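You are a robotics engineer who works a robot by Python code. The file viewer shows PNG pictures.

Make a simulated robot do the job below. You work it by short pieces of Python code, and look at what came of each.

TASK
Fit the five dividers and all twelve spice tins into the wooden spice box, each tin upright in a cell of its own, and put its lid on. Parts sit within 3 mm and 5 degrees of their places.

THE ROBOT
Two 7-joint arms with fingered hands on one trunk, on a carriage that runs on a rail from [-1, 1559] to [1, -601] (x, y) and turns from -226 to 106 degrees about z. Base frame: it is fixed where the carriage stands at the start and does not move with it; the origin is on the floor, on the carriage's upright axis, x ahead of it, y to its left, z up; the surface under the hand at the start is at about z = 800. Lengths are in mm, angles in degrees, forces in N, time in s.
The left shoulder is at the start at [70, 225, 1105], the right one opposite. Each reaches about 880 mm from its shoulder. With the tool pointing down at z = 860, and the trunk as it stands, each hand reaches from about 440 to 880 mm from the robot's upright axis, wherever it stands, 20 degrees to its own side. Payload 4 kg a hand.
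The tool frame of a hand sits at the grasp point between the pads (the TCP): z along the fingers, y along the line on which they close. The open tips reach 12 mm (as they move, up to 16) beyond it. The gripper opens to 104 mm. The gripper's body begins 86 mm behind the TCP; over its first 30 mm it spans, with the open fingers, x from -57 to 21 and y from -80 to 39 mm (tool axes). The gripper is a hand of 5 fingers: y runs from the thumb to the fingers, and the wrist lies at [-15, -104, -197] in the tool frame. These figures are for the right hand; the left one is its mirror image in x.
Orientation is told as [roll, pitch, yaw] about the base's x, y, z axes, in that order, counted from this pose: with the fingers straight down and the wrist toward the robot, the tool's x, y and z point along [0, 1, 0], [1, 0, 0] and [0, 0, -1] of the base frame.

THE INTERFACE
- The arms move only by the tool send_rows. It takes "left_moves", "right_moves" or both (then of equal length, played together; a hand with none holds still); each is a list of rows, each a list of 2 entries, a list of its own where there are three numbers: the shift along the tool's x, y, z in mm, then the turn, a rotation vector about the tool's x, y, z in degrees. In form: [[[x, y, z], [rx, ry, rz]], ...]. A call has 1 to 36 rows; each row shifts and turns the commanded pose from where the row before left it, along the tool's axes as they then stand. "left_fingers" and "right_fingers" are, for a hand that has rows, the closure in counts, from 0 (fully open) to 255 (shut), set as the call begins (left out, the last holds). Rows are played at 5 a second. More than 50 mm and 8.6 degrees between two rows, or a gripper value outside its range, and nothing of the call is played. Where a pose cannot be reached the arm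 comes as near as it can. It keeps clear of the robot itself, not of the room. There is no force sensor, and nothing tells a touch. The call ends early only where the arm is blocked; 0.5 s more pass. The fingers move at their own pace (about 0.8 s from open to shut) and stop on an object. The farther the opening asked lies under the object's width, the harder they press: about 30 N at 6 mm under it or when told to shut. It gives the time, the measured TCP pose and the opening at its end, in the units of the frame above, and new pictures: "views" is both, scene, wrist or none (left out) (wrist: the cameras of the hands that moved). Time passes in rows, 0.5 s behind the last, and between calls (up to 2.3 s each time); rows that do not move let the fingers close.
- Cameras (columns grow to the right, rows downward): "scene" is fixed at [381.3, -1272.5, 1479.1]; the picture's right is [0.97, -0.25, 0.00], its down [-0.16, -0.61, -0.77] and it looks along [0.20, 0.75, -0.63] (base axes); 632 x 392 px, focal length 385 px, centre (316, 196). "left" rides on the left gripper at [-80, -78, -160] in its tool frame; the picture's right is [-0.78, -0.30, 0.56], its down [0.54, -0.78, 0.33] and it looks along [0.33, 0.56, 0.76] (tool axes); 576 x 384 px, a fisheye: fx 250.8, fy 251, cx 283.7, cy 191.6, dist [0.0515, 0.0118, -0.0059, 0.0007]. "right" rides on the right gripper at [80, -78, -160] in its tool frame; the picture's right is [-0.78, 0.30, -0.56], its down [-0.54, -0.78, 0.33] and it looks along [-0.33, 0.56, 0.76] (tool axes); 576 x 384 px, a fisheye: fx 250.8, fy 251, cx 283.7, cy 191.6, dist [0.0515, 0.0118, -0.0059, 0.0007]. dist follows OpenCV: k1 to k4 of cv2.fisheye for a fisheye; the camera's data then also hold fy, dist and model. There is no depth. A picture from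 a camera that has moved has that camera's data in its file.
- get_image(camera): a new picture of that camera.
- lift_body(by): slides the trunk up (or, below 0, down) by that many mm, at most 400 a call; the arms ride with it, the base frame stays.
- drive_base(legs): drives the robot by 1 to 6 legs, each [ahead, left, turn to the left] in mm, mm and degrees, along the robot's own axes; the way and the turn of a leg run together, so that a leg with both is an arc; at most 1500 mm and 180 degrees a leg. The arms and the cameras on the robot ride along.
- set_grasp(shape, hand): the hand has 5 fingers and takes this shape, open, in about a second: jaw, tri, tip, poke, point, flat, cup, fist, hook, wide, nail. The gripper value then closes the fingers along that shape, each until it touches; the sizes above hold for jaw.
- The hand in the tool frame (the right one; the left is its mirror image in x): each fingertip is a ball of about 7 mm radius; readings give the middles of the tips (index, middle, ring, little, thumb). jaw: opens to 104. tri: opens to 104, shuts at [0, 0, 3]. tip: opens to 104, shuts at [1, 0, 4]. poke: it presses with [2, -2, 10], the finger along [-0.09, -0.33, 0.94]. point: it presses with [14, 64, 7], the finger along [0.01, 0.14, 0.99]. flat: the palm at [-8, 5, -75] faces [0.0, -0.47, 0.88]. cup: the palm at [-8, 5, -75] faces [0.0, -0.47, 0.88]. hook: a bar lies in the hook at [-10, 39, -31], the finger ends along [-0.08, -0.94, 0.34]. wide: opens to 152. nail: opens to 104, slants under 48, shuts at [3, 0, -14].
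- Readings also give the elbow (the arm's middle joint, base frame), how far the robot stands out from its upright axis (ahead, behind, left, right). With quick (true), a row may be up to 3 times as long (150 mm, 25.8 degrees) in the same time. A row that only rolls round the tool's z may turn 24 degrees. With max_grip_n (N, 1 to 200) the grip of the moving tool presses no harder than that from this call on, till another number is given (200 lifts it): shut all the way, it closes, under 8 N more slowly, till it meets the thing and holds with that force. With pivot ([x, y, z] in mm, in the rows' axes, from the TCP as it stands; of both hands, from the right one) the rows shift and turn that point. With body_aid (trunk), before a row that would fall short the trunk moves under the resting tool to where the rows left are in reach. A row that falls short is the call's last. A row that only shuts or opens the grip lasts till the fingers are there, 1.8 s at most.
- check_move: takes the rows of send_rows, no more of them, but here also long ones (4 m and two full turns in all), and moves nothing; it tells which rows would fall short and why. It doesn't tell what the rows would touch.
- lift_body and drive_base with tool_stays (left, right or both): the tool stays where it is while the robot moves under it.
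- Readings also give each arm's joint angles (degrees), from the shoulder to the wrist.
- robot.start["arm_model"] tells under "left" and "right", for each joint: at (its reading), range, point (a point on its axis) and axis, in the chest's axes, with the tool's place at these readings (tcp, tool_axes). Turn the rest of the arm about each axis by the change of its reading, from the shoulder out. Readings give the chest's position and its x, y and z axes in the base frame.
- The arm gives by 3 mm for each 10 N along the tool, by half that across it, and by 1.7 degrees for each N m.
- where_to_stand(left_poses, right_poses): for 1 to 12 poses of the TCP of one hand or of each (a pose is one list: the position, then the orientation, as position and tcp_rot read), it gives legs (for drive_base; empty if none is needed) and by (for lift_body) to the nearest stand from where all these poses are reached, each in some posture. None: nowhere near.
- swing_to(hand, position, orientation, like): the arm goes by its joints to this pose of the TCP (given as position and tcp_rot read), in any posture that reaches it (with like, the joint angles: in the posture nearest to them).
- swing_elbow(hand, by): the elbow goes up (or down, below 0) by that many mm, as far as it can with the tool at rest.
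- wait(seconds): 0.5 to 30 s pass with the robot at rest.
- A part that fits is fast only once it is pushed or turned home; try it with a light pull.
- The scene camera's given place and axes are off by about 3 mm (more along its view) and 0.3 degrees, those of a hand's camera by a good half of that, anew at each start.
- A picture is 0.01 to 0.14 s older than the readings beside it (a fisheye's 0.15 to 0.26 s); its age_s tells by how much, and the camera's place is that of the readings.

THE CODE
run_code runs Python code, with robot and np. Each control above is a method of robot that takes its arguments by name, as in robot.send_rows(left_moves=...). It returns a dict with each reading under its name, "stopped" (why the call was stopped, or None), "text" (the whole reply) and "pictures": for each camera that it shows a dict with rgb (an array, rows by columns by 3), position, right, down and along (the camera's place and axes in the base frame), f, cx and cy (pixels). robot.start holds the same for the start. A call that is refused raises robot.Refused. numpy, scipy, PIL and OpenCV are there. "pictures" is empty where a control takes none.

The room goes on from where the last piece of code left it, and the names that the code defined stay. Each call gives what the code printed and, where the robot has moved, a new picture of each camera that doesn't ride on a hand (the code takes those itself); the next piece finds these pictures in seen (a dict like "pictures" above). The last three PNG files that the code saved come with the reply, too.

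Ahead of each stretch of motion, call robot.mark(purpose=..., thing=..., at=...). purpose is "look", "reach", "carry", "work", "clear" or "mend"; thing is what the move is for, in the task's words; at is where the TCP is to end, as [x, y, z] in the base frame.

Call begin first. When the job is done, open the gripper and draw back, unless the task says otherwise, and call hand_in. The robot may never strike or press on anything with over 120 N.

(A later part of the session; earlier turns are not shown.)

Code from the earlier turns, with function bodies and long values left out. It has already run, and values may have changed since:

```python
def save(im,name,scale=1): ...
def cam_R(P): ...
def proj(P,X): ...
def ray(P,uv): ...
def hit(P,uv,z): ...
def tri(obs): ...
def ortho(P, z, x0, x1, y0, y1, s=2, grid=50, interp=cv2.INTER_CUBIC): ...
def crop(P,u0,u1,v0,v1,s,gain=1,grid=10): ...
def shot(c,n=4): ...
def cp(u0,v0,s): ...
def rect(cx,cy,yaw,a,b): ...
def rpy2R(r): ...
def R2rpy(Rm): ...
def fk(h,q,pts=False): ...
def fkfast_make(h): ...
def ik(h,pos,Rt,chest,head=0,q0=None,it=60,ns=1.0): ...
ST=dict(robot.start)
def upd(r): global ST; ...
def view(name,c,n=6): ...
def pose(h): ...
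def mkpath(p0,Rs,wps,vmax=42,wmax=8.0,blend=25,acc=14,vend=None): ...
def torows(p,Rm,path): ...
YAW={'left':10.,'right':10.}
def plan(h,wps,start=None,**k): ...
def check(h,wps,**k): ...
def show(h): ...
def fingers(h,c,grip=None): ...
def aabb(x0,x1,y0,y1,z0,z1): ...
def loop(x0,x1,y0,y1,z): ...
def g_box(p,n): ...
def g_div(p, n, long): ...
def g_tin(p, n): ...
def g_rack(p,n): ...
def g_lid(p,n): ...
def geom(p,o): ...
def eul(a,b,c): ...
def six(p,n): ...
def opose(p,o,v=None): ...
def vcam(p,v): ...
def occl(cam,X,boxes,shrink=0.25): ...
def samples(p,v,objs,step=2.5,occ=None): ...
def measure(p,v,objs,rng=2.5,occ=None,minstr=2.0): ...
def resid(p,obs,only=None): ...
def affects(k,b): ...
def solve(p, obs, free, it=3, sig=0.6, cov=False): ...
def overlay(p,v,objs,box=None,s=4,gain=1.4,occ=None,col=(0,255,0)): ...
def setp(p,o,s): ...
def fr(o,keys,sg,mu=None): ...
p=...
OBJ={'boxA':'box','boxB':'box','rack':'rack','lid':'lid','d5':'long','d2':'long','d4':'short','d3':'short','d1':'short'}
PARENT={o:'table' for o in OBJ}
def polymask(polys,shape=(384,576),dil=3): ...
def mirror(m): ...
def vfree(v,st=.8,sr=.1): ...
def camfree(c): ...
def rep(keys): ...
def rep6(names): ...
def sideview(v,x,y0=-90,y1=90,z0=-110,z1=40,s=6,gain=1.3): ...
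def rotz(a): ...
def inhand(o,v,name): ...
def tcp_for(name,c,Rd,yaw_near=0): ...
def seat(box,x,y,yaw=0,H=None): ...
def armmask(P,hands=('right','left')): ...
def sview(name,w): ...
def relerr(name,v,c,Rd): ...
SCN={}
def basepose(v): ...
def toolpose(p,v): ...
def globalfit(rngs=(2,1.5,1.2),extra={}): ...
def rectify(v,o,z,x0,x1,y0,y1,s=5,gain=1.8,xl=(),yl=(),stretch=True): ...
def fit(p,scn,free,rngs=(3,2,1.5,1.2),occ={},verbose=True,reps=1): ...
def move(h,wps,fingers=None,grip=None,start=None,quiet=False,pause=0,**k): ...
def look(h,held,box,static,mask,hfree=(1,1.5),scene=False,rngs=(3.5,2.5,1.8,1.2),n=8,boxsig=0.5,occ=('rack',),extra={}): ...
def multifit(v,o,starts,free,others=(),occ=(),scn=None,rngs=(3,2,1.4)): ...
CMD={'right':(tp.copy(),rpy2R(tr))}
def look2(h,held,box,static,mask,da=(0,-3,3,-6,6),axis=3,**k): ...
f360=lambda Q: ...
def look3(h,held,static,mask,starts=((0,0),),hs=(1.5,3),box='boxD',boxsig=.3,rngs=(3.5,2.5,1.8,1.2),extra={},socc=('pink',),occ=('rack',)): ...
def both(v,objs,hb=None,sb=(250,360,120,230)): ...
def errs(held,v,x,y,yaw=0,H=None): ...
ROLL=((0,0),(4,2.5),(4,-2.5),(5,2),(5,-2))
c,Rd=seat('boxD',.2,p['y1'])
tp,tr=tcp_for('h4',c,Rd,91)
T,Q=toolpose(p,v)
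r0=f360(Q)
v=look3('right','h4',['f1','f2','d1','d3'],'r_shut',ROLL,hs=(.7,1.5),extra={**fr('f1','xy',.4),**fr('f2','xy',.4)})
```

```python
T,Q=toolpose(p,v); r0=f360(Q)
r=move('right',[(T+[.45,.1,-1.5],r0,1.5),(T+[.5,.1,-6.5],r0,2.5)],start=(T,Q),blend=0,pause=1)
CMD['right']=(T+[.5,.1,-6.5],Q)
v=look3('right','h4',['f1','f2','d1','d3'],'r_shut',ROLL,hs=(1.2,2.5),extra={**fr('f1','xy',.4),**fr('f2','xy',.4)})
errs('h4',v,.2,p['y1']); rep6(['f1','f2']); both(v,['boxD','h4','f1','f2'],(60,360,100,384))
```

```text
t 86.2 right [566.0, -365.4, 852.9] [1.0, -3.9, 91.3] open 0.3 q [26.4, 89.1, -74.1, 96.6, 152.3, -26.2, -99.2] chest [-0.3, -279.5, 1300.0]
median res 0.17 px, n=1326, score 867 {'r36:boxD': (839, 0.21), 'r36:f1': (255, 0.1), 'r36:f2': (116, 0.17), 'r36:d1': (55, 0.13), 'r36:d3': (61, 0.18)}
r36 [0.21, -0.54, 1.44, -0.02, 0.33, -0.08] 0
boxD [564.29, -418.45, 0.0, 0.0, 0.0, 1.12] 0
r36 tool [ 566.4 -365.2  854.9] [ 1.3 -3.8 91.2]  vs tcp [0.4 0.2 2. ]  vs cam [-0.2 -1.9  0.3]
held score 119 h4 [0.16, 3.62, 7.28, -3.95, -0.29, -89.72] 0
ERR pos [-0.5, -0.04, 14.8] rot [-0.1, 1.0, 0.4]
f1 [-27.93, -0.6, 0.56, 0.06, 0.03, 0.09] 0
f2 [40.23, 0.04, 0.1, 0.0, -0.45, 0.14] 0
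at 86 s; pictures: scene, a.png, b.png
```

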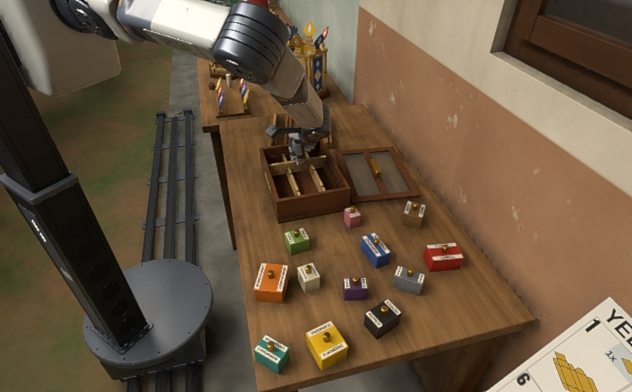

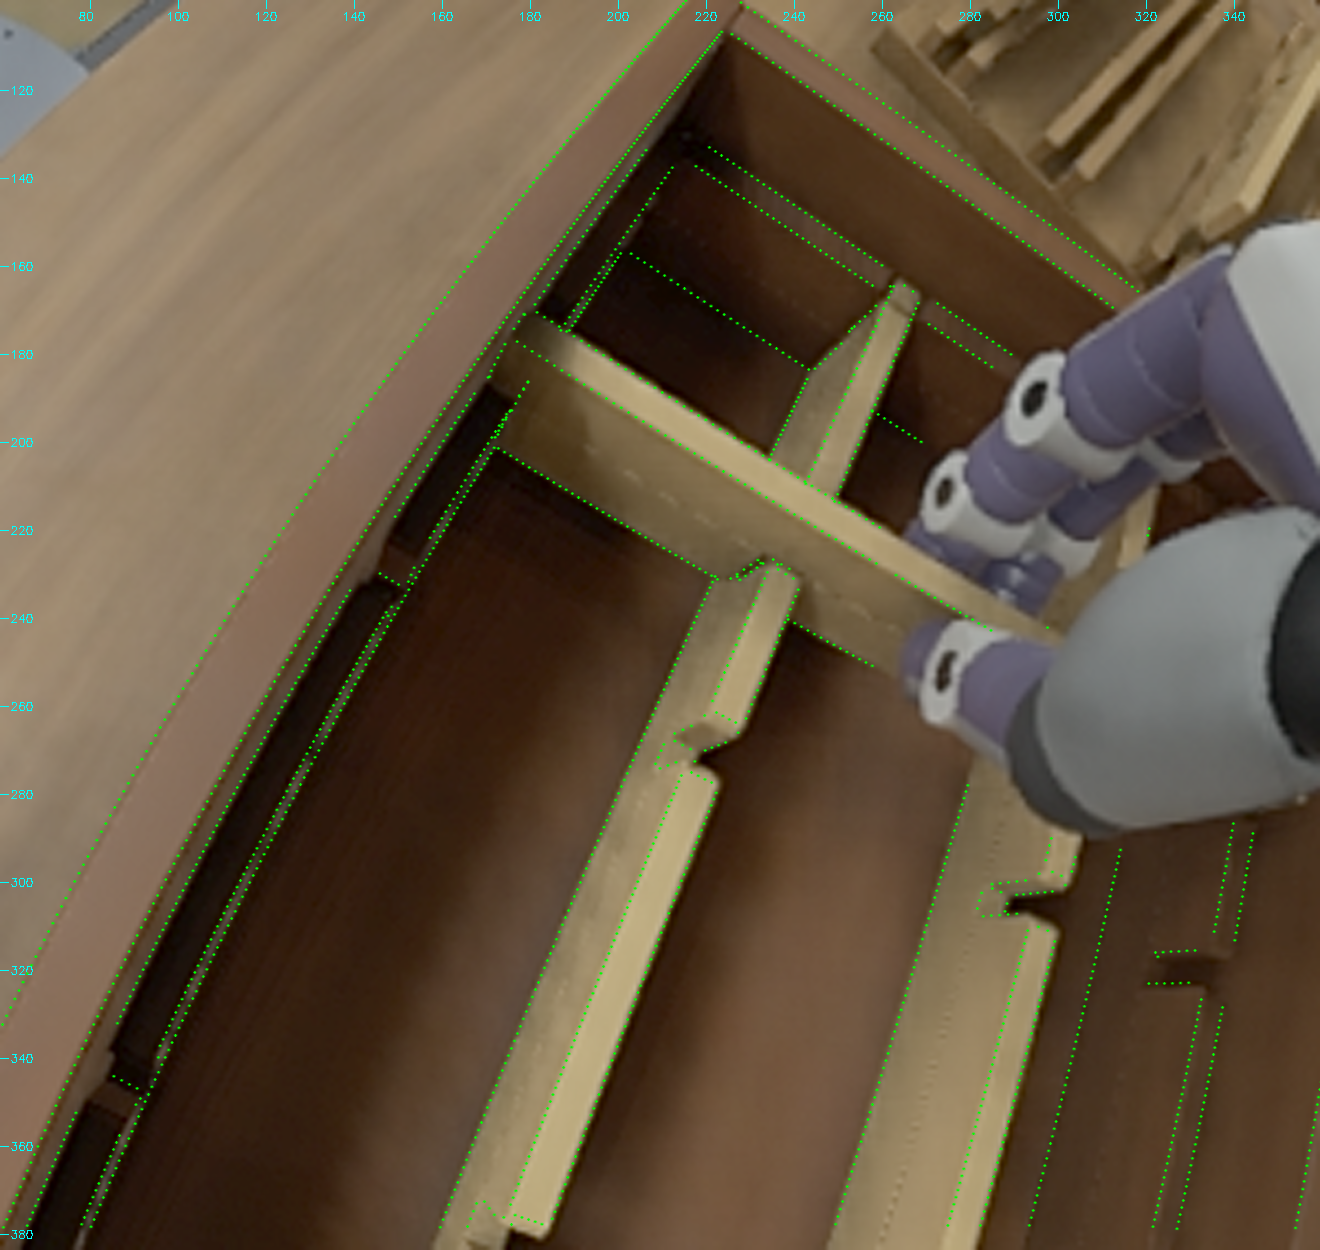

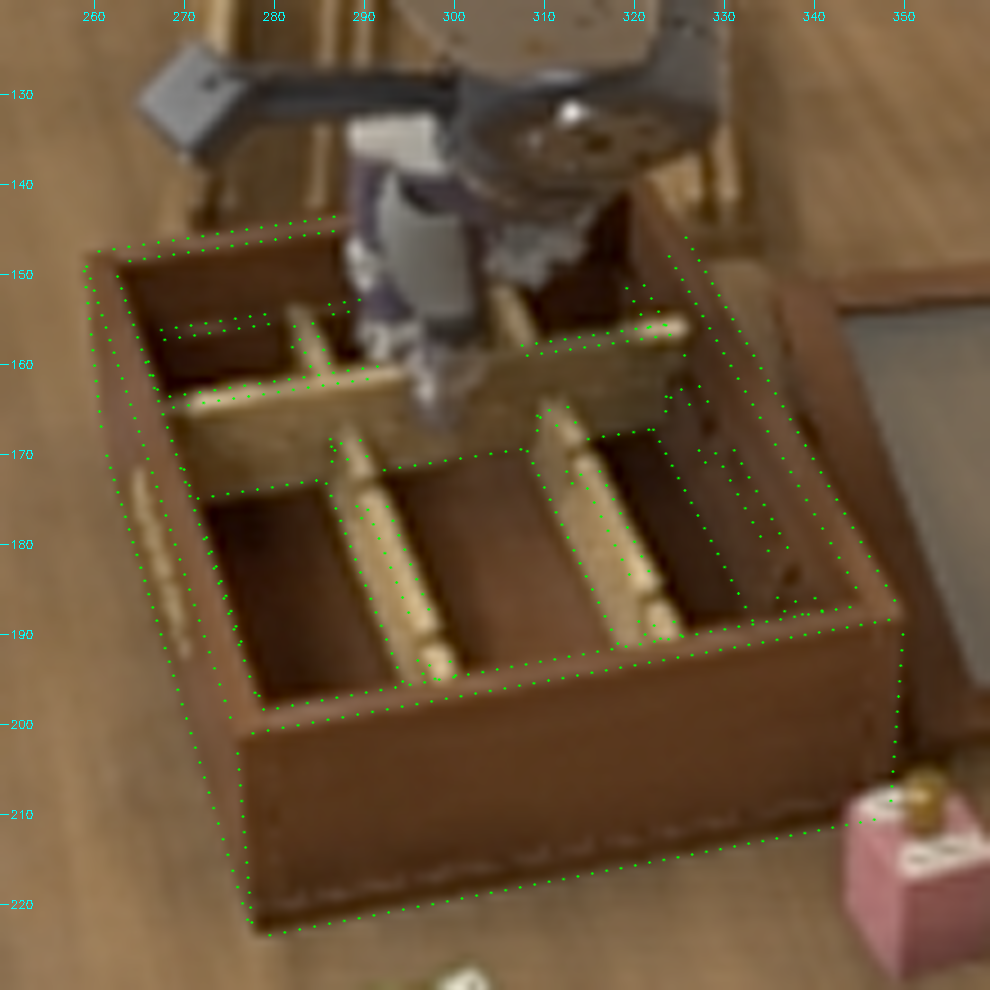

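```python
T,Q=CMD['right']; r0=f360(Q)
r=move('right',[(T+[.6,0,0],r0,1),(T+[.6,0,-4],r0,2)],start=(T,Q),blend=0,pause=1)
CMD['right']=(T+[.6,0,-4],Q)
v=look3('right','h4',['f1','f2','d1','d3'],'r_shut',ROLL,hs=(1.2,2.5),extra={**fr('f1','xy',.4),**fr('f2','xy',.4)})
errs('h4',v,.2,p['y1']); rep6(['f1','f2']); both(v,['boxD','h4','f1','f2'],(60,360,100,384))
```

```text
t 87.1 right [567.3, -364.8, 849.0] [0.9, -3.9, 91.3] open 0.3 q [26.2, 88.5, -74.1, 95.9, 152.7, -26.2, -99.9] chest [-0.4, -279.4, 1300.0]
median res 0.18 px, n=1358, score 929 {'r37:boxD': (867, 0.22), 'r37:f1': (259, 0.11), 'r37:f2': (117, 0.15), 'r37:d1': (57, 0.2), 'r37:d3': (58, 0.16)}
r37 [0.06, -0.49, 0.78, -0.07, 0.19, -0.13] 0
boxD [564.35, -418.38, 0.0, 0.0, 0.0, 1.09] 0
r37 tool [ 567.5 -365.   849.9] [ 1.1 -3.8 91.1]  vs tcp [ 0.2 -0.2  0.9]  vs cam [-0.2 -1.   0.5]
held score 118 h4 [0.03, 3.96, 7.61, -3.9, -0.24, -89.47] 0
ERR pos [0.17, -0.11, 10.12] rot [-0.12, 0.84, 0.64]
f1 [-27.67, -0.29, 0.56, 0.06, 0.03, 0.09] 0
f2 [40.44, 0.12, 0.1, 0.0, -0.45, 0.14] 0
at 87 s; pictures: scene, a.png, b.png
```

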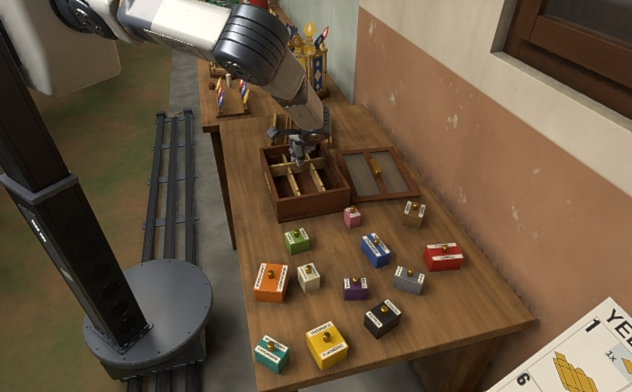

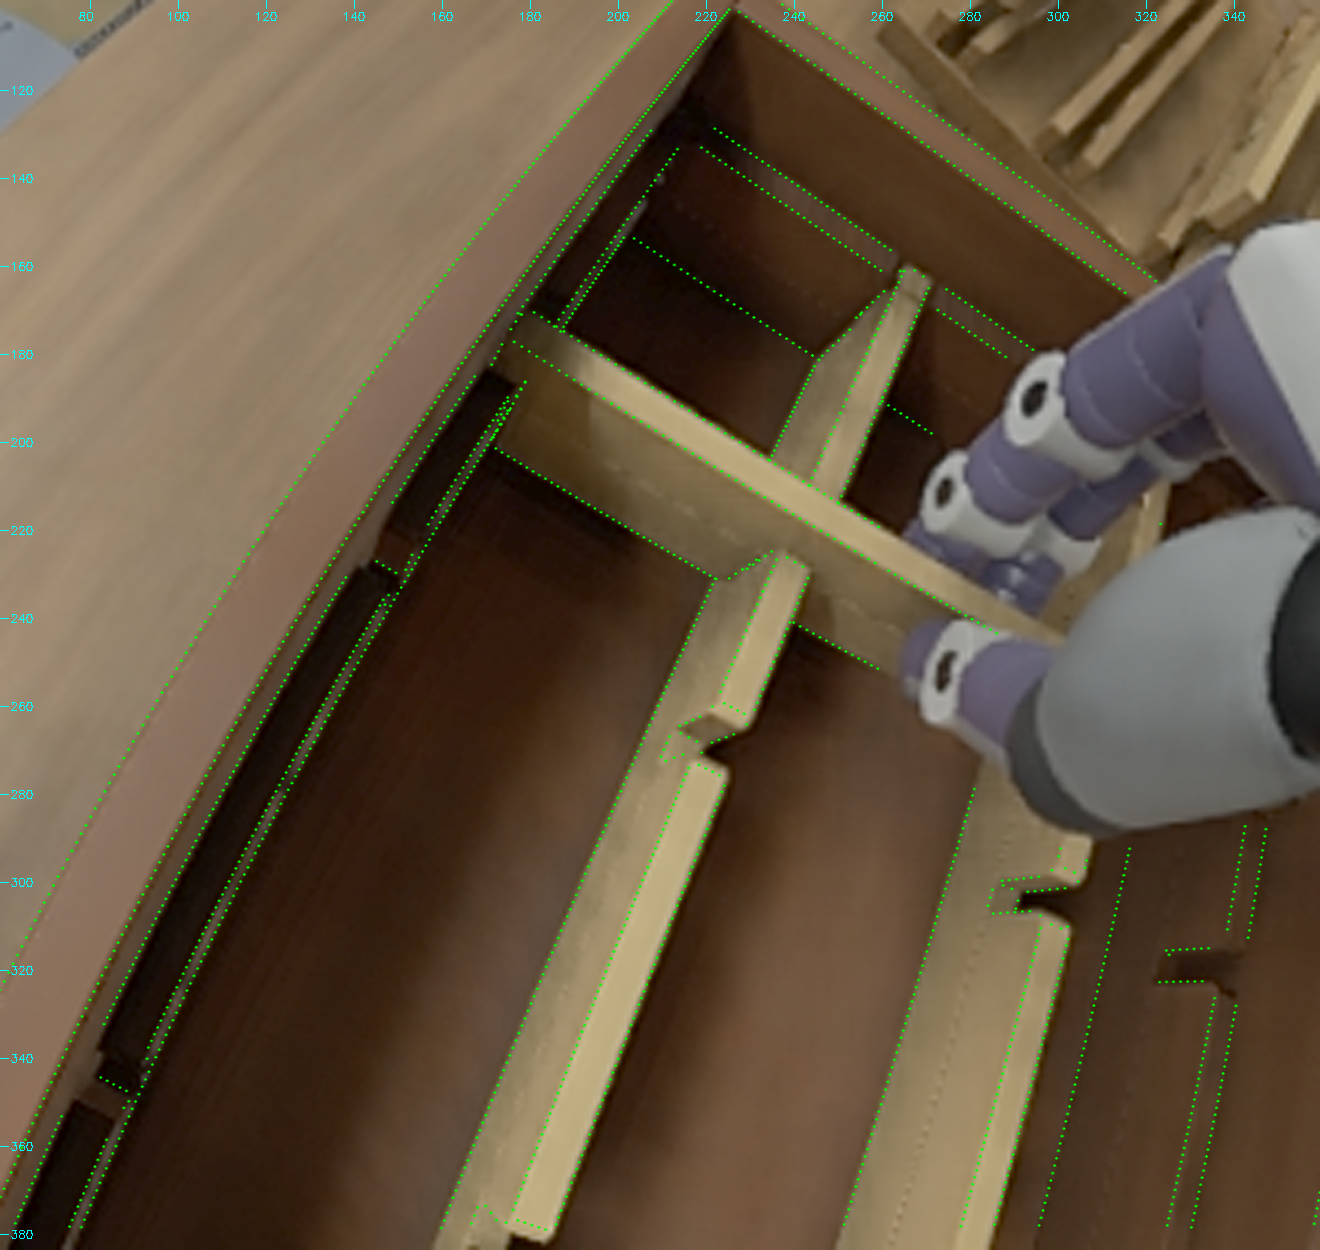

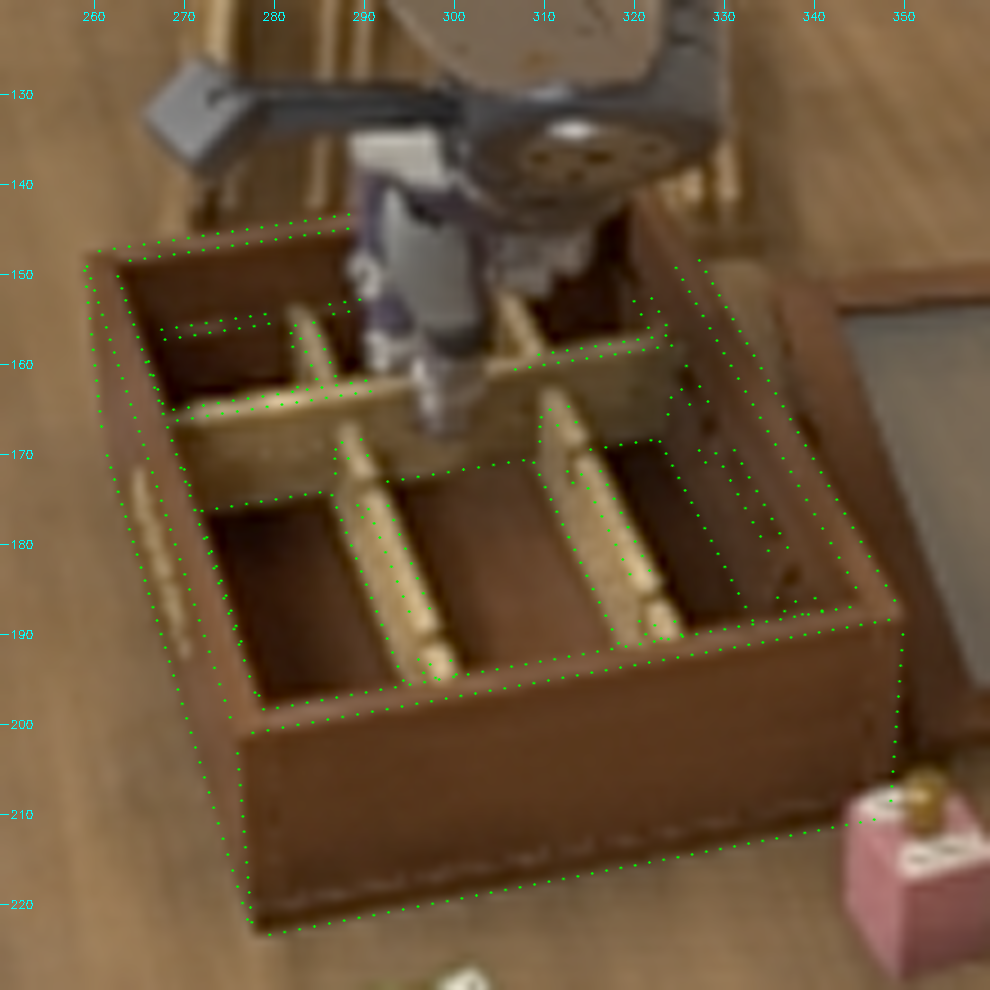

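```python
T,Q=CMD['right']; r0=f360(Q)
r=move('right',[(T+[0,0,-10],r0,4)],start=(T,Q),blend=0,pause=1)
CMD['right']=(T+[0,0,-10],Q)
v=look3('right','h4',['f1','f2','d1','d3'],'r_shut',ROLL[:3],hs=(1.2,2.5))
c,Rd=errs('h4',v,.2,p['y1']); e,er=relerr('h4',v,c,Rd)
if abs(e[2])<1.6 and abs(er[1])<1.2:
    OBJ['g1']='short'; PARENT['g1']='boxD'; setp(p,'g1',[0,p['y1'],0,0,0,0])
    robot.mark(purpose='clear',thing='first short divider',at=[567,-365,900])
    r=fingers('right',218)
    T0,Q0=CMD['right']; r0=f360(Q0)
    c,Rd=opose(p,'d1'); g1=c+Rd@[3,0,-7.5]+[.5,-.1,0]; print(g1)
    W=[(T0+[0,0,35],r0,16),(T0+[0,10,75],(0,0,82)),(g1+[3,-30,68],(0,0,-5)),(g1+[0,0,28],(0,0,-13),25)]
    r=check('right',W,start=CMD['right'],blend=15)
    robot.mark(purpose='reach',thing='second short divider',at=[float(x) for x in g1.round(0)])
    r=move('right',W,start=CMD['right'],blend=15,pause=2,fingers=218)
    v=look('right',None,None,['d1','d3','boxD'],'r_15',rngs=(4,3,2,1.3))
    save(overlay(p,v,['boxD','d1','d3'],occ=['rack']),'a.png')
else: both(v,['boxD','h4','f1','f2'],(60,360,100,384))
```

```text
t 88.0 right [567.5, -364.7, 841.4] [0.9, -3.9, 91.3] open 0.3 q [25.7, 87.2, -74.2, 94.6, 153.8, -26.0, -101.5] chest [-0.6, -279.5, 1300.0]
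median res 0.19 px, n=1366, score 931 {'r38:boxD': (855, 0.25), 'r38:f1': (271, 0.09), 'r38:f2': (119, 0.18), 'r38:d1': (58, 0.18), 'r38:d3': (63, 0.2)}
r38 [-0.01, -0.29, 0.19, -0.1, 0.21, -0.11] 0
boxD [564.35, -418.38, 0.0, 0.0, 0.0, 1.08] 0
r38 tool [ 567.4 -364.8  841.2] [ 1.1 -3.8 91.1]  vs tcp [-0.1 -0.1 -0.2]  vs cam [ 0.1 -0.7  1. ]
held score 112 h4 [-0.06, 4.34, 7.74, -3.76, -0.43, -89.85] 0
ERR pos [-0.3, 0.08, 1.49] rot [0.06, 0.69, 0.26]
t 89.3 right [566.7, -364.7, 838.9] [0.9, -3.9, 91.3] open 16.7 q [25.6, 87.1, -74.3, 94.5, 153.7, -25.9, -101.5] chest [-0.3, -279.4, 1300.0]
[[8.4, 15.3, 4.9], [-9.3, 15.6, 3.7], [-25.1, -5.3, -56.5], [-36.9, -6.7, -63.5], [-0.1, -16.9, 2.1]]
[544.1 -99.4 842.4]
19 rows: every row is in reach
right fingertips at the last pose, as now bent (base frame): [[561.0, -93.0, 866.0], [557.0, -111.0, 866.0], [533.0, -122.0, 927.0], [529.0, -133.0, 934.0], [529.0, -95.0, 868.0]]
t 93.8 right [543.8, -99.4, 869.8] [0.1, 0.2, -13.2] open 16.7 q [34.1, 32.9, -56.4, 100.6, 9.8, -103.1, 101.6] chest [-0.2, -279.0, 1298.9]
median res 0.15 px, n=198, score 154 {'r39:d1': (93, 0.18), 'r39:d3': (81, 0.13), 'r39:boxD': (24, 0.18)}
r39 [0.22, 0.64, -0.86, 0.08, 0.0, -0.09] 0
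r39 tool [543.8 -98.4 869.5] [  0.1   0.2 -13.2]  vs tcp [ 0.   1.  -0.3]  vs cam [ 0.6  0.  -1.9]
at 94 s; pictures: scene, a.png
```

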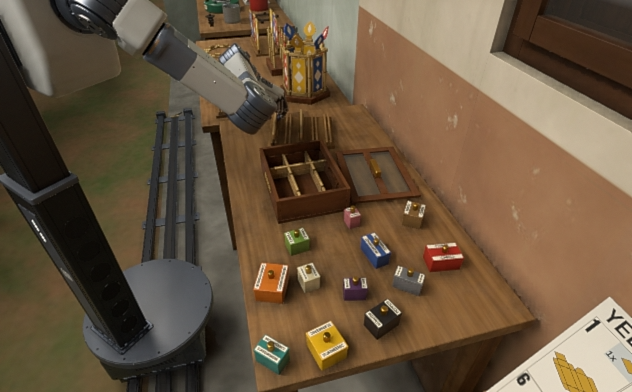

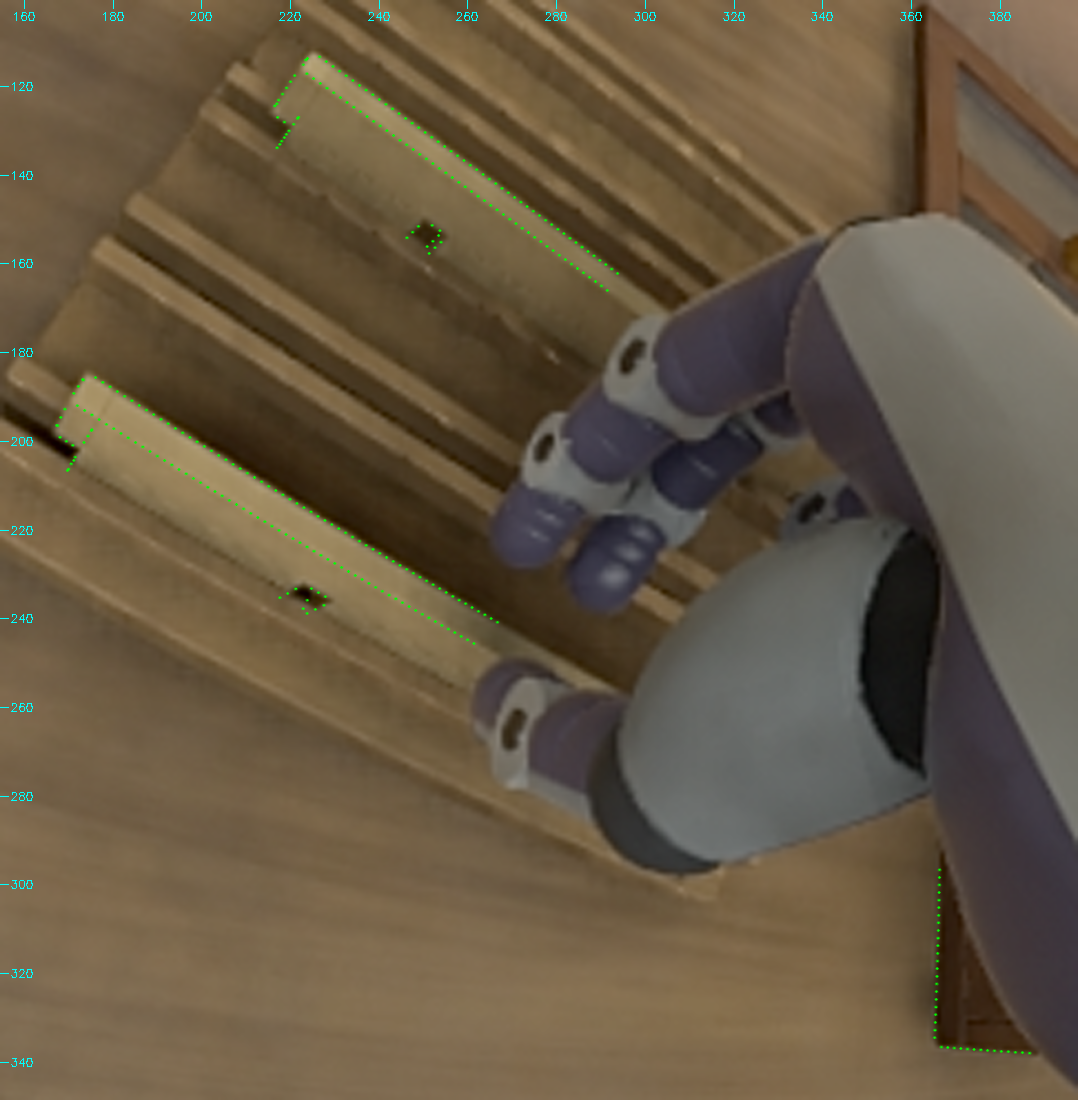

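```python
r=move('right',[(g1+[0,0,16],(0,0,-13),10),(g1,(0,0,-13),8)],start=toolpose(p,v),blend=5,fingers=218)
CMD['right']=(g1.copy(),rpy2R((0,0,-13)))
r=fingers('right',255,grip=200)
OBJ['h1']='short'; PARENT['h1']='hand'; setp(p,'h1',[0,3.5,7.7,-3.8,-.5,-90])
c,Rd=seat('boxD',0.1,p['y3']); tp,tr=tcp_for('h1',c,Rd,91); print(tp,tr)
W=[(g1+[0,0,30],(0,0,-13),14),(g1+[0,-12,82],(0,0,-10)),(tp+[0,30,84],tr+[0,0,-6]),(tp+[0,0,69],tr,20)]
r=check('right',W,start=CMD['right'],blend=15)
robot.mark(purpose='carry',thing='second short divider',at=[float(x) for x in tp.round(0)])
r=move('right',W,start=CMD['right'],blend=15,pause=2)
v=look3('right','h1',['f1','f2','g1','d3'],'r_shut',ROLL,hs=(1.5,3),rngs=(5,3.5,2.5,1.8,1.2),extra={**fr('f1','xy',.4),**fr('f2','xy',.4),**fr('g1','xyz',1)})
errs('h1',v,.1,p['y3']); rep6(['f1','f2','g1']); both(v,['boxD','h1','f1','f2','g1'],(80,380,60,360))
ch=np.array(ST['chest position'])
for by,hd,cz in [(-279,42,1300),(-200,42,1300),(-200,55,1300),(-279,60,1300)]:
    out=[]
    for z in (842,875,925):
        q=np.array(ST['right_joint angles'])
        for yaw in (90,120,145,167): q,e,mg,el=ik('right',(631,-118,z),rpy2R([0,0,yaw]),np.array([0,by,cz]),hd,q,40)
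        out.append((round(e,1),round(mg)))
    print(by,hd,cz,out,q)
```

```text
t 95.1 right [544.2, -99.6, 844.9] [0.1, 0.2, -13.1] open 16.7 q [32.4, 32.2, -57.1, 97.3, 8.1, -99.5, 102.3] chest [-0.2, -278.9, 1298.9]
t 96.2 right [544.5, -99.6, 844.5] [0.1, 0.2, -13.1] open 1.4 q [32.4, 32.2, -57.1, 97.3, 8.1, -99.4, 102.4] chest [0.1, -278.8, 1298.9]
[[8.6, 5.3, 4.6], [-10.4, 6.9, 3.5], [-25.2, -6.1, -58.8], [-36.7, -8.2, -63.6], [-0.2, -8.0, 1.3]]
[ 569.1 -482.9  839.8] [ 0.5 -3.8 91.1]
19 rows: every row is in reach
right fingertips at the last pose, as now bent (base frame): [[561.0, -477.0, 907.0], [580.0, -476.0, 908.0], [596.0, -493.0, 968.0], [607.0, -494.0, 973.0], [571.0, -491.0, 908.0]]
t 100.6 right [570.9, -482.3, 910.8] [0.5, -3.9, 91.2] open 0.0 q [16.4, 104.3, -74.3, 94.3, -0.5, 39.6, 53.8] chest [-0.3, -278.3, 1300.0]
median res 0.20 px, n=1285, score 752 {'r40:boxD': (881, 0.24), 'r40:f1': (159, 0.11), 'r40:f2': (81, 0.18), 'r40:g1': (111, 0.17), 'r40:d3': (53, 0.38)}
r40 [-0.26, -1.0, -0.64, 0.0, 0.08, -0.08] 0
boxD [564.42, -418.36, 0.0, 0.0, 0.0, 1.05] 0
r40 tool [ 570.9 -483.   910.4] [ 0.6 -3.8 91.1]  vs tcp [-0.  -0.7 -0.4]  vs cam [-0.7 -1.5 -1. ]
held score 145 h1 [-0.36, 3.35, 8.06, -3.67, 0.19, -87.37] 0
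ERR pos [1.9, -0.59, 70.92] rot [0.15, 0.58, 2.74]
f1 [-27.81, -0.12, 0.56, 0.06, 0.03, 0.09] 0
f2 [40.15, 0.35, 0.1, 0.0, -0.45, 0.14] 0
g1 [0.09, 53.63, 0.36, 0.0, 0.0, 0.0] 0
-279 42 1300 [(np.float64(0.0), 23), (np.float64(0.0), 24), (np.float64(0.0), 24)] [ 72.4  36.1 -88.7  45.1 -60.9  91.4  59.9]
-200 42 1300 [(np.float64(0.0), 28), (np.float64(0.0), 27), (np.float64(0.0), 25)] [ 70.2  49.4 -87.9  58.8 -61.4  90.1  59.6]
-200 55 1300 [(np.float64(0.0), 32), (np.float64(0.0), 30), (np.float64(0.0), 26)] [ 50.9  70.1 -67.3  71.  -63.6  88.7  61.7]
-279 60 1300 [(np.float64(0.0), 33), (np.float64(0.0), 31), (np.float64(0.0), 28)] [ 53.9  67.  -68.9  66.5 -62.8  87.5  64.9]
at 101 s; pictures: scene, a.png, b.png
```

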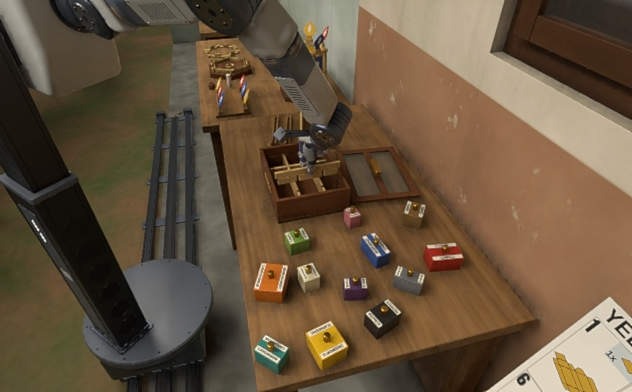

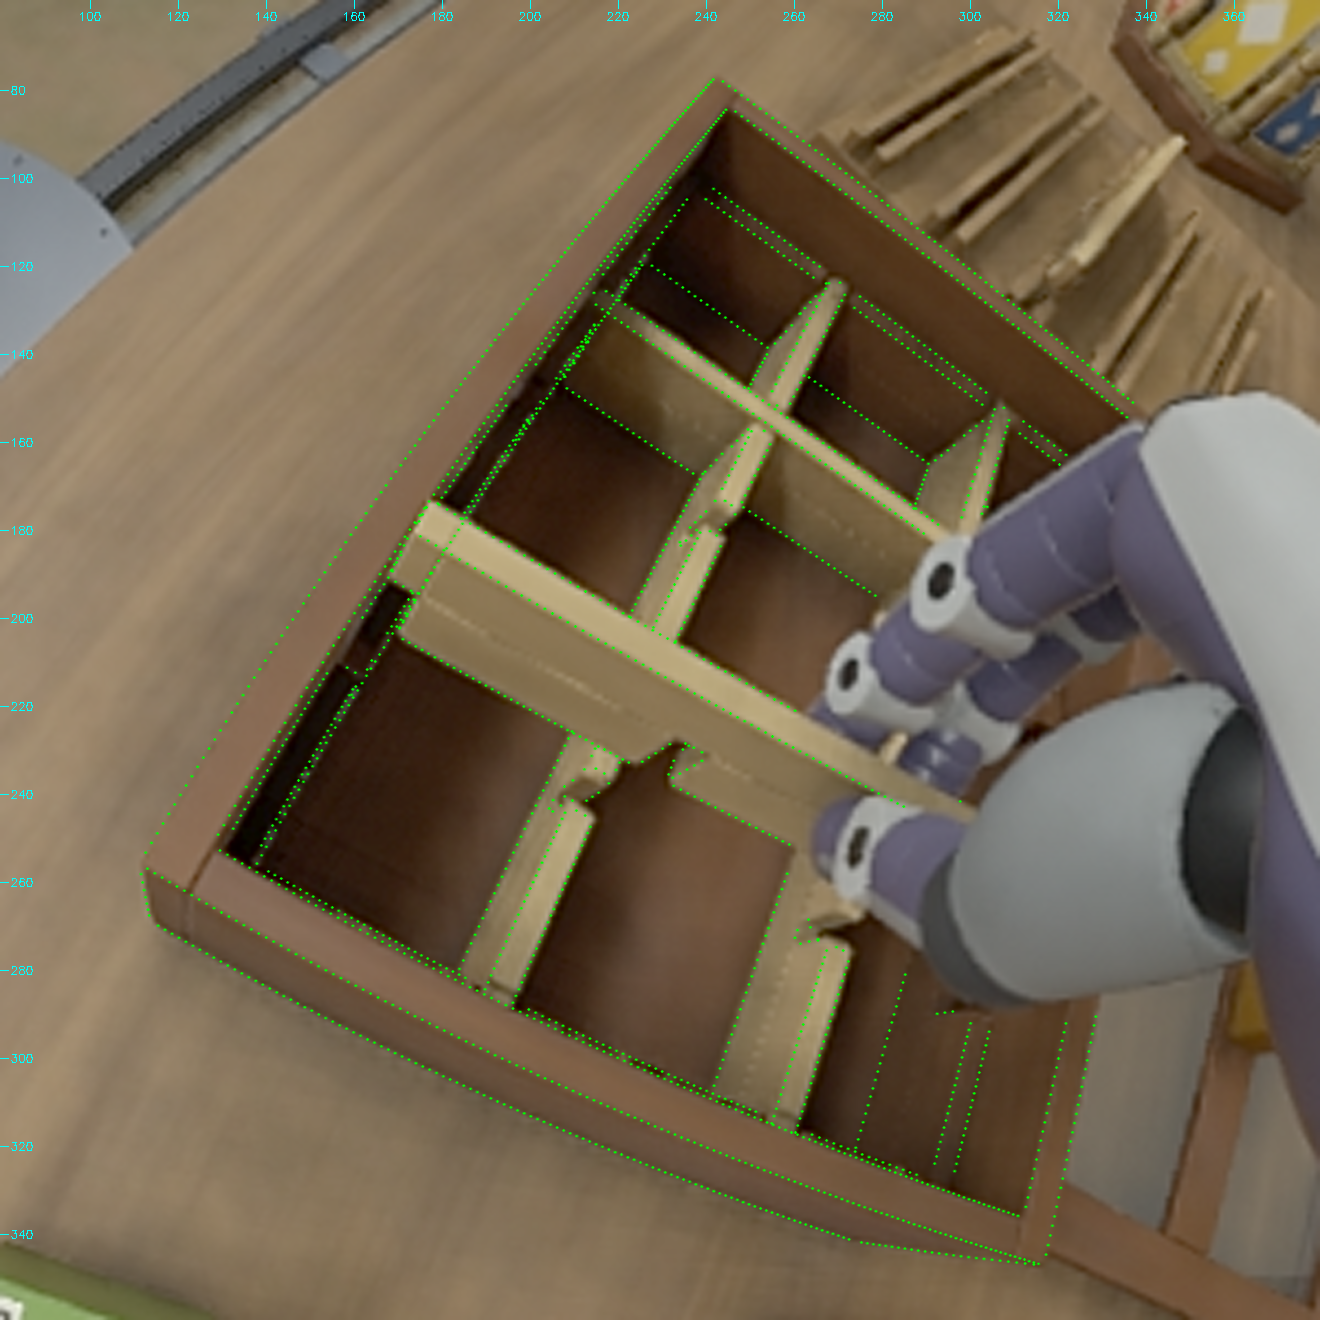

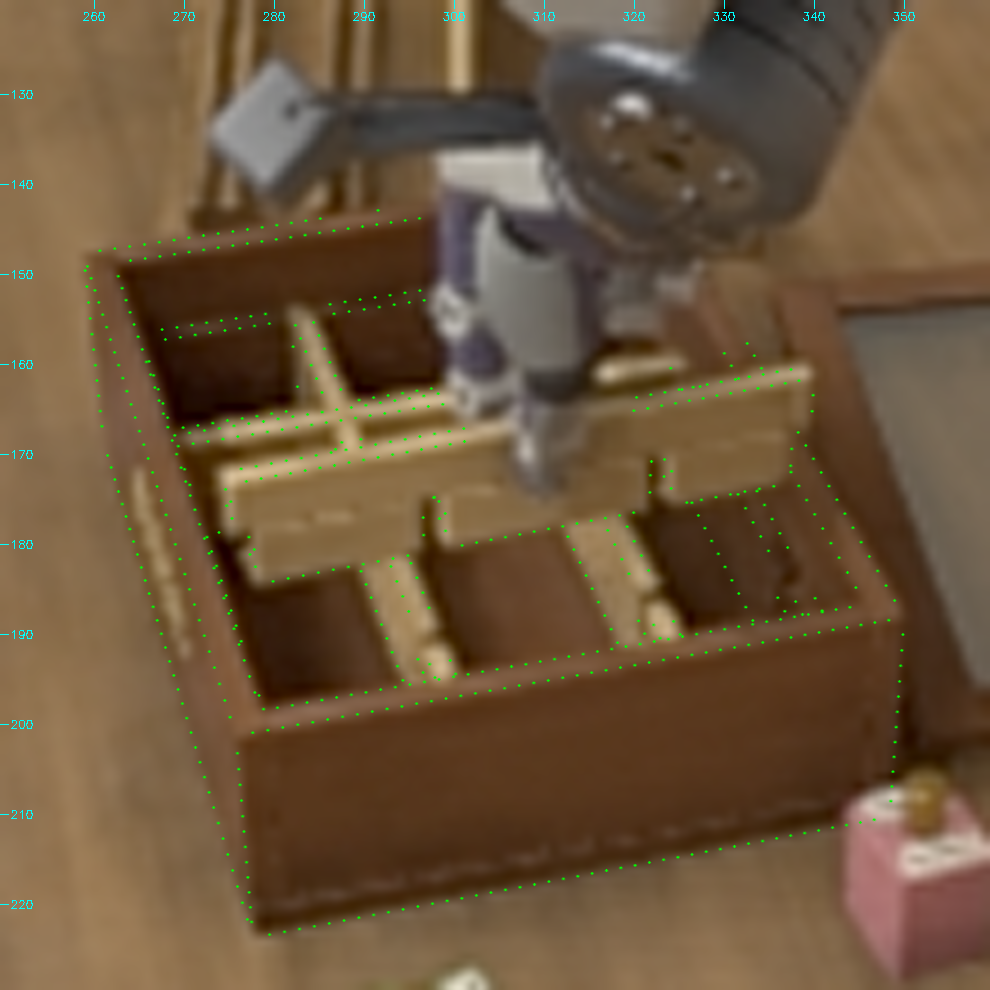

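```python
def step(held,v,x,y,dz,gain=1.,yawn=91,H=None,pre=1.5,speed=6,pause=2,add=(0,0,0),h='right',yaw=0,rgain=1.):
    T,Q=toolpose(p,v); c,Rd=seat('boxD',x,y,yaw,H); tp,tr=tcp_for(held,c,Rd,yawn); r0=R2rpy(Q); r0[2]+=360*np.round((yawn-r0[2])/360)
    g=T.copy(); g[:2]+=gain*(tp-T)[:2]; g+=np.array(add); g[2]=tp[2]+dz; rr=r0+rgain*(tr-r0); YAW[h]=r0[2]
    W=[(g,rr,speed)] if pre is None else [(np.r_[g[:2],T[2]-pre],rr,2),(g,rr,speed)]
    r=move(h,W,start=(T,Q),blend=0,pause=pause); CMD[h]=(g,rpy2R(rr)); return r
ST1=['f1','f2','g1','d3']
step('h1',v,.1,p['y3'],50,pre=None,speed=8)
v=look3('right','h1',ST1,'r_shut',ROLL,hs=(.7,1.5)); c,Rd=errs('h1',v,.1,p['y3']); e,er=relerr('h1',v,c,Rd)
if np.abs(e[:2]).max()<1.6 and np.abs(er).max()<1.2:
    step('h1',v,.1,p['y3'],38,gain=.7,speed=5)
    v=look3('right','h1',ST1,'r_shut',ROLL,hs=(.7,1.5)); errs('h1',v,.1,p['y3'])
both(v,['boxD','h1','f1','f2','g1'],(80,380,50,350))
```

```text
t 101.9 right [569.2, -483.8, 890.2] [-0.2, -3.4, 88.6] open 0.0 q [17.2, 102.2, -77.0, 93.9, 3.0, 36.2, 50.7] chest [-0.4, -278.5, 1300.0]
median res 0.22 px, n=1342, score 762 {'r41:boxD': (920, 0.25), 'r41:f1': (178, 0.14), 'r41:f2': (75, 0.23), 'r41:g1': (123, 0.2), 'r41:d3': (46, 0.21)}
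r41 [0.45, -0.27, -1.28, -0.01, -0.12, -0.22] 0
boxD [564.56, -418.39, 0.0, 0.0, 0.0, 1.02] 0
r41 tool [ 569.7 -483.4  889.2] [-0.3 -3.4 88.4]  vs tcp [ 0.5  0.4 -1. ]  vs cam [ 0.4 -1.5 -1.8]
held score 136 h1 [-0.5, 3.34, 8.35, -3.62, 0.14, -87.37] 0
ERR pos [0.42, -0.84, 49.99] rot [-0.2, -0.33, 0.0]
t 103.2 right [568.7, -481.4, 878.2] [0.3, -3.6, 88.6] open 0.0 q [16.8, 100.2, -77.0, 92.1, 2.8, 36.3, 50.6] chest [-0.2, -278.5, 1300.0]
median res 0.22 px, n=1401, score 795 {'r42:boxD': (974, 0.25), 'r42:f1': (192, 0.12), 'r42:f2': (69, 0.23), 'r42:g1': (122, 0.2), 'r42:d3': (44, 0.17)}
r42 [0.45, -0.01, -0.82, 0.07, 0.1, -0.04] 0
boxD [564.59, -418.41, 0.0, 0.0, 0.0, 1.02] 0
r42 tool [ 569.6 -481.6  877.2] [ 0.4 -3.6 88.5]  vs tcp [ 0.9 -0.2 -1. ]  vs cam [-0.4  0.4 -0.5]
held score 141 h1 [-0.5, 3.64, 8.09, -3.7, -0.37, -87.05] 0
ERR pos [0.18, 0.93, 37.77] rot [-0.04, -0.14, 0.42]
at 103 s; pictures: scene, a.png, b.png
```

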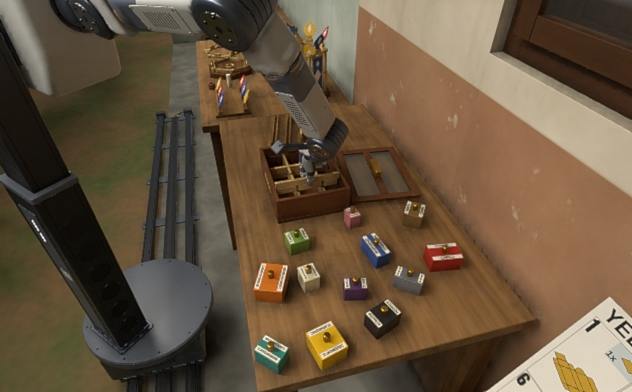

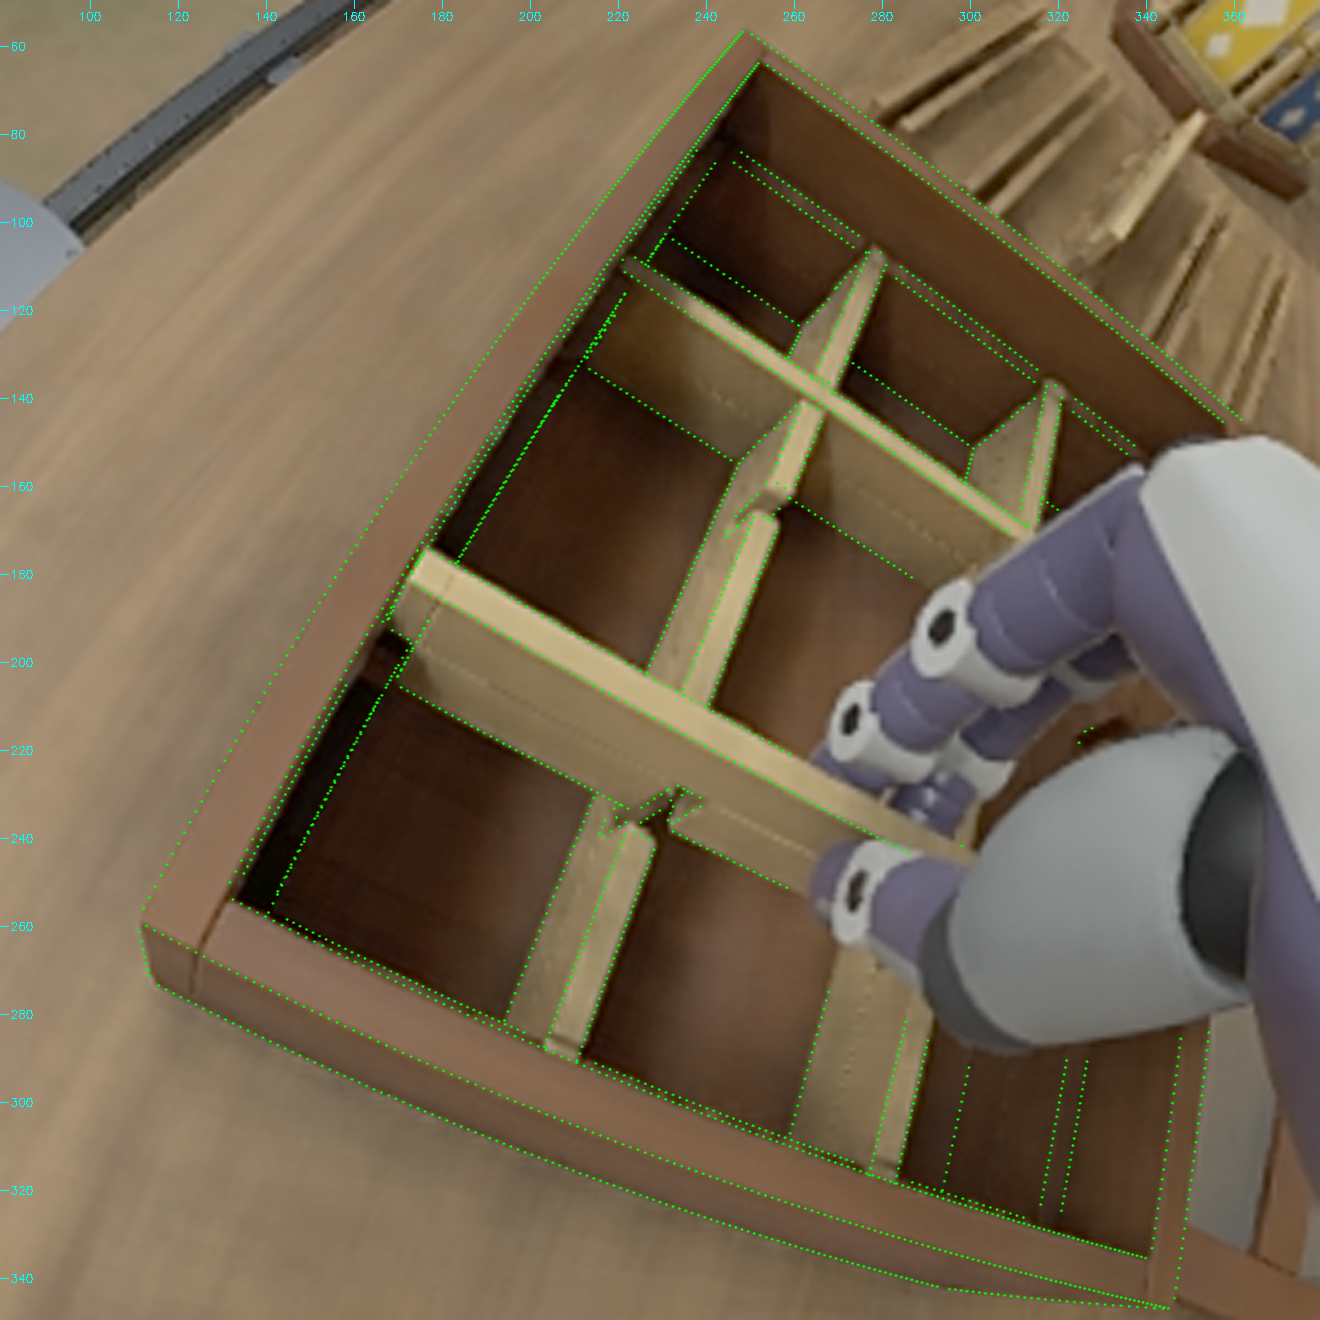

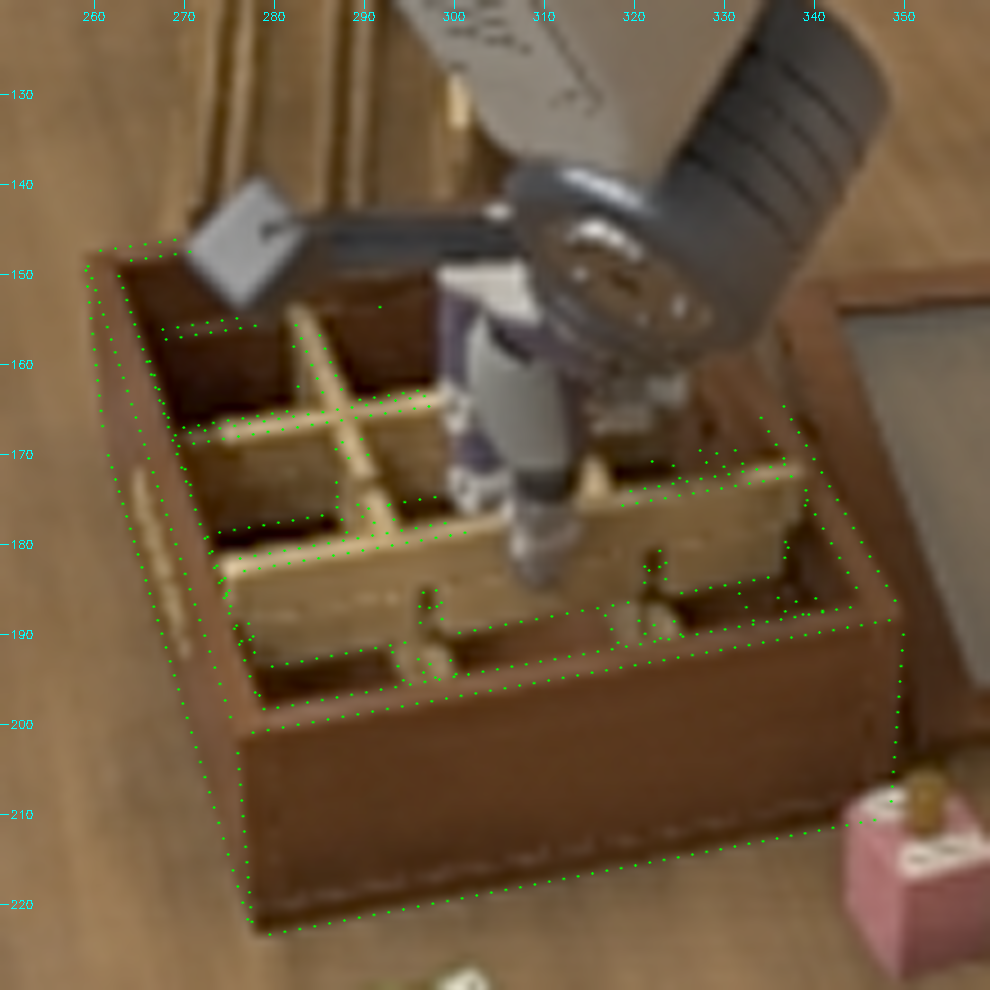

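```python
step('h1',v,.1,p['y3'],20.7,gain=.8,rgain=0,speed=4)
EX={**fr('f1','xy',.3),**fr('f2','xy',.3)}
v=look3('right','h1',ST1,'r_shut',ROLL,hs=(.9,2),extra=EX); errs('h1',v,.1,p['y3']); rep6(['f1','f2'])
both(v,['boxD','h1','f1','f2','g1'],(80,380,50,350))
```

```text
t 104.7 right [569.4, -483.3, 860.0] [0.3, -3.6, 88.6] open 0.0 q [16.6, 97.7, -77.7, 89.9, 3.6, 36.2, 49.1] chest [-0.3, -278.5, 1300.0]
median res 0.23 px, n=1475, score 820 {'r43:boxD': (1041, 0.28), 'r43:f1': (198, 0.13), 'r43:f2': (61, 0.19), 'r43:g1': (133, 0.19), 'r43:d3': (42, 0.2)}
r43 [0.17, 0.57, -0.32, 0.04, 0.1, -0.08] 0
boxD [564.64, -418.44, 0.0, 0.0, 0.0, 1.01] 0
r43 tool [ 569.6 -482.3  860.4] [ 0.4 -3.7 88.5]  vs tcp [0.2 1.  0.4]  vs cam [ 0.1 -0.2 -1.6]
held score 123 h1 [-0.48, 3.8, 7.96, -3.72, -0.22, -86.97] 0
ERR pos [-0.04, 0.31, 20.83] rot [-0.05, -0.0, 0.51]
f1 [-27.91, -0.09, 0.56, 0.06, 0.03, 0.09] 0
f2 [40.13, 0.4, 0.1, 0.0, -0.45, 0.14] 0
at 105 s; pictures: scene, a.png, b.png
```

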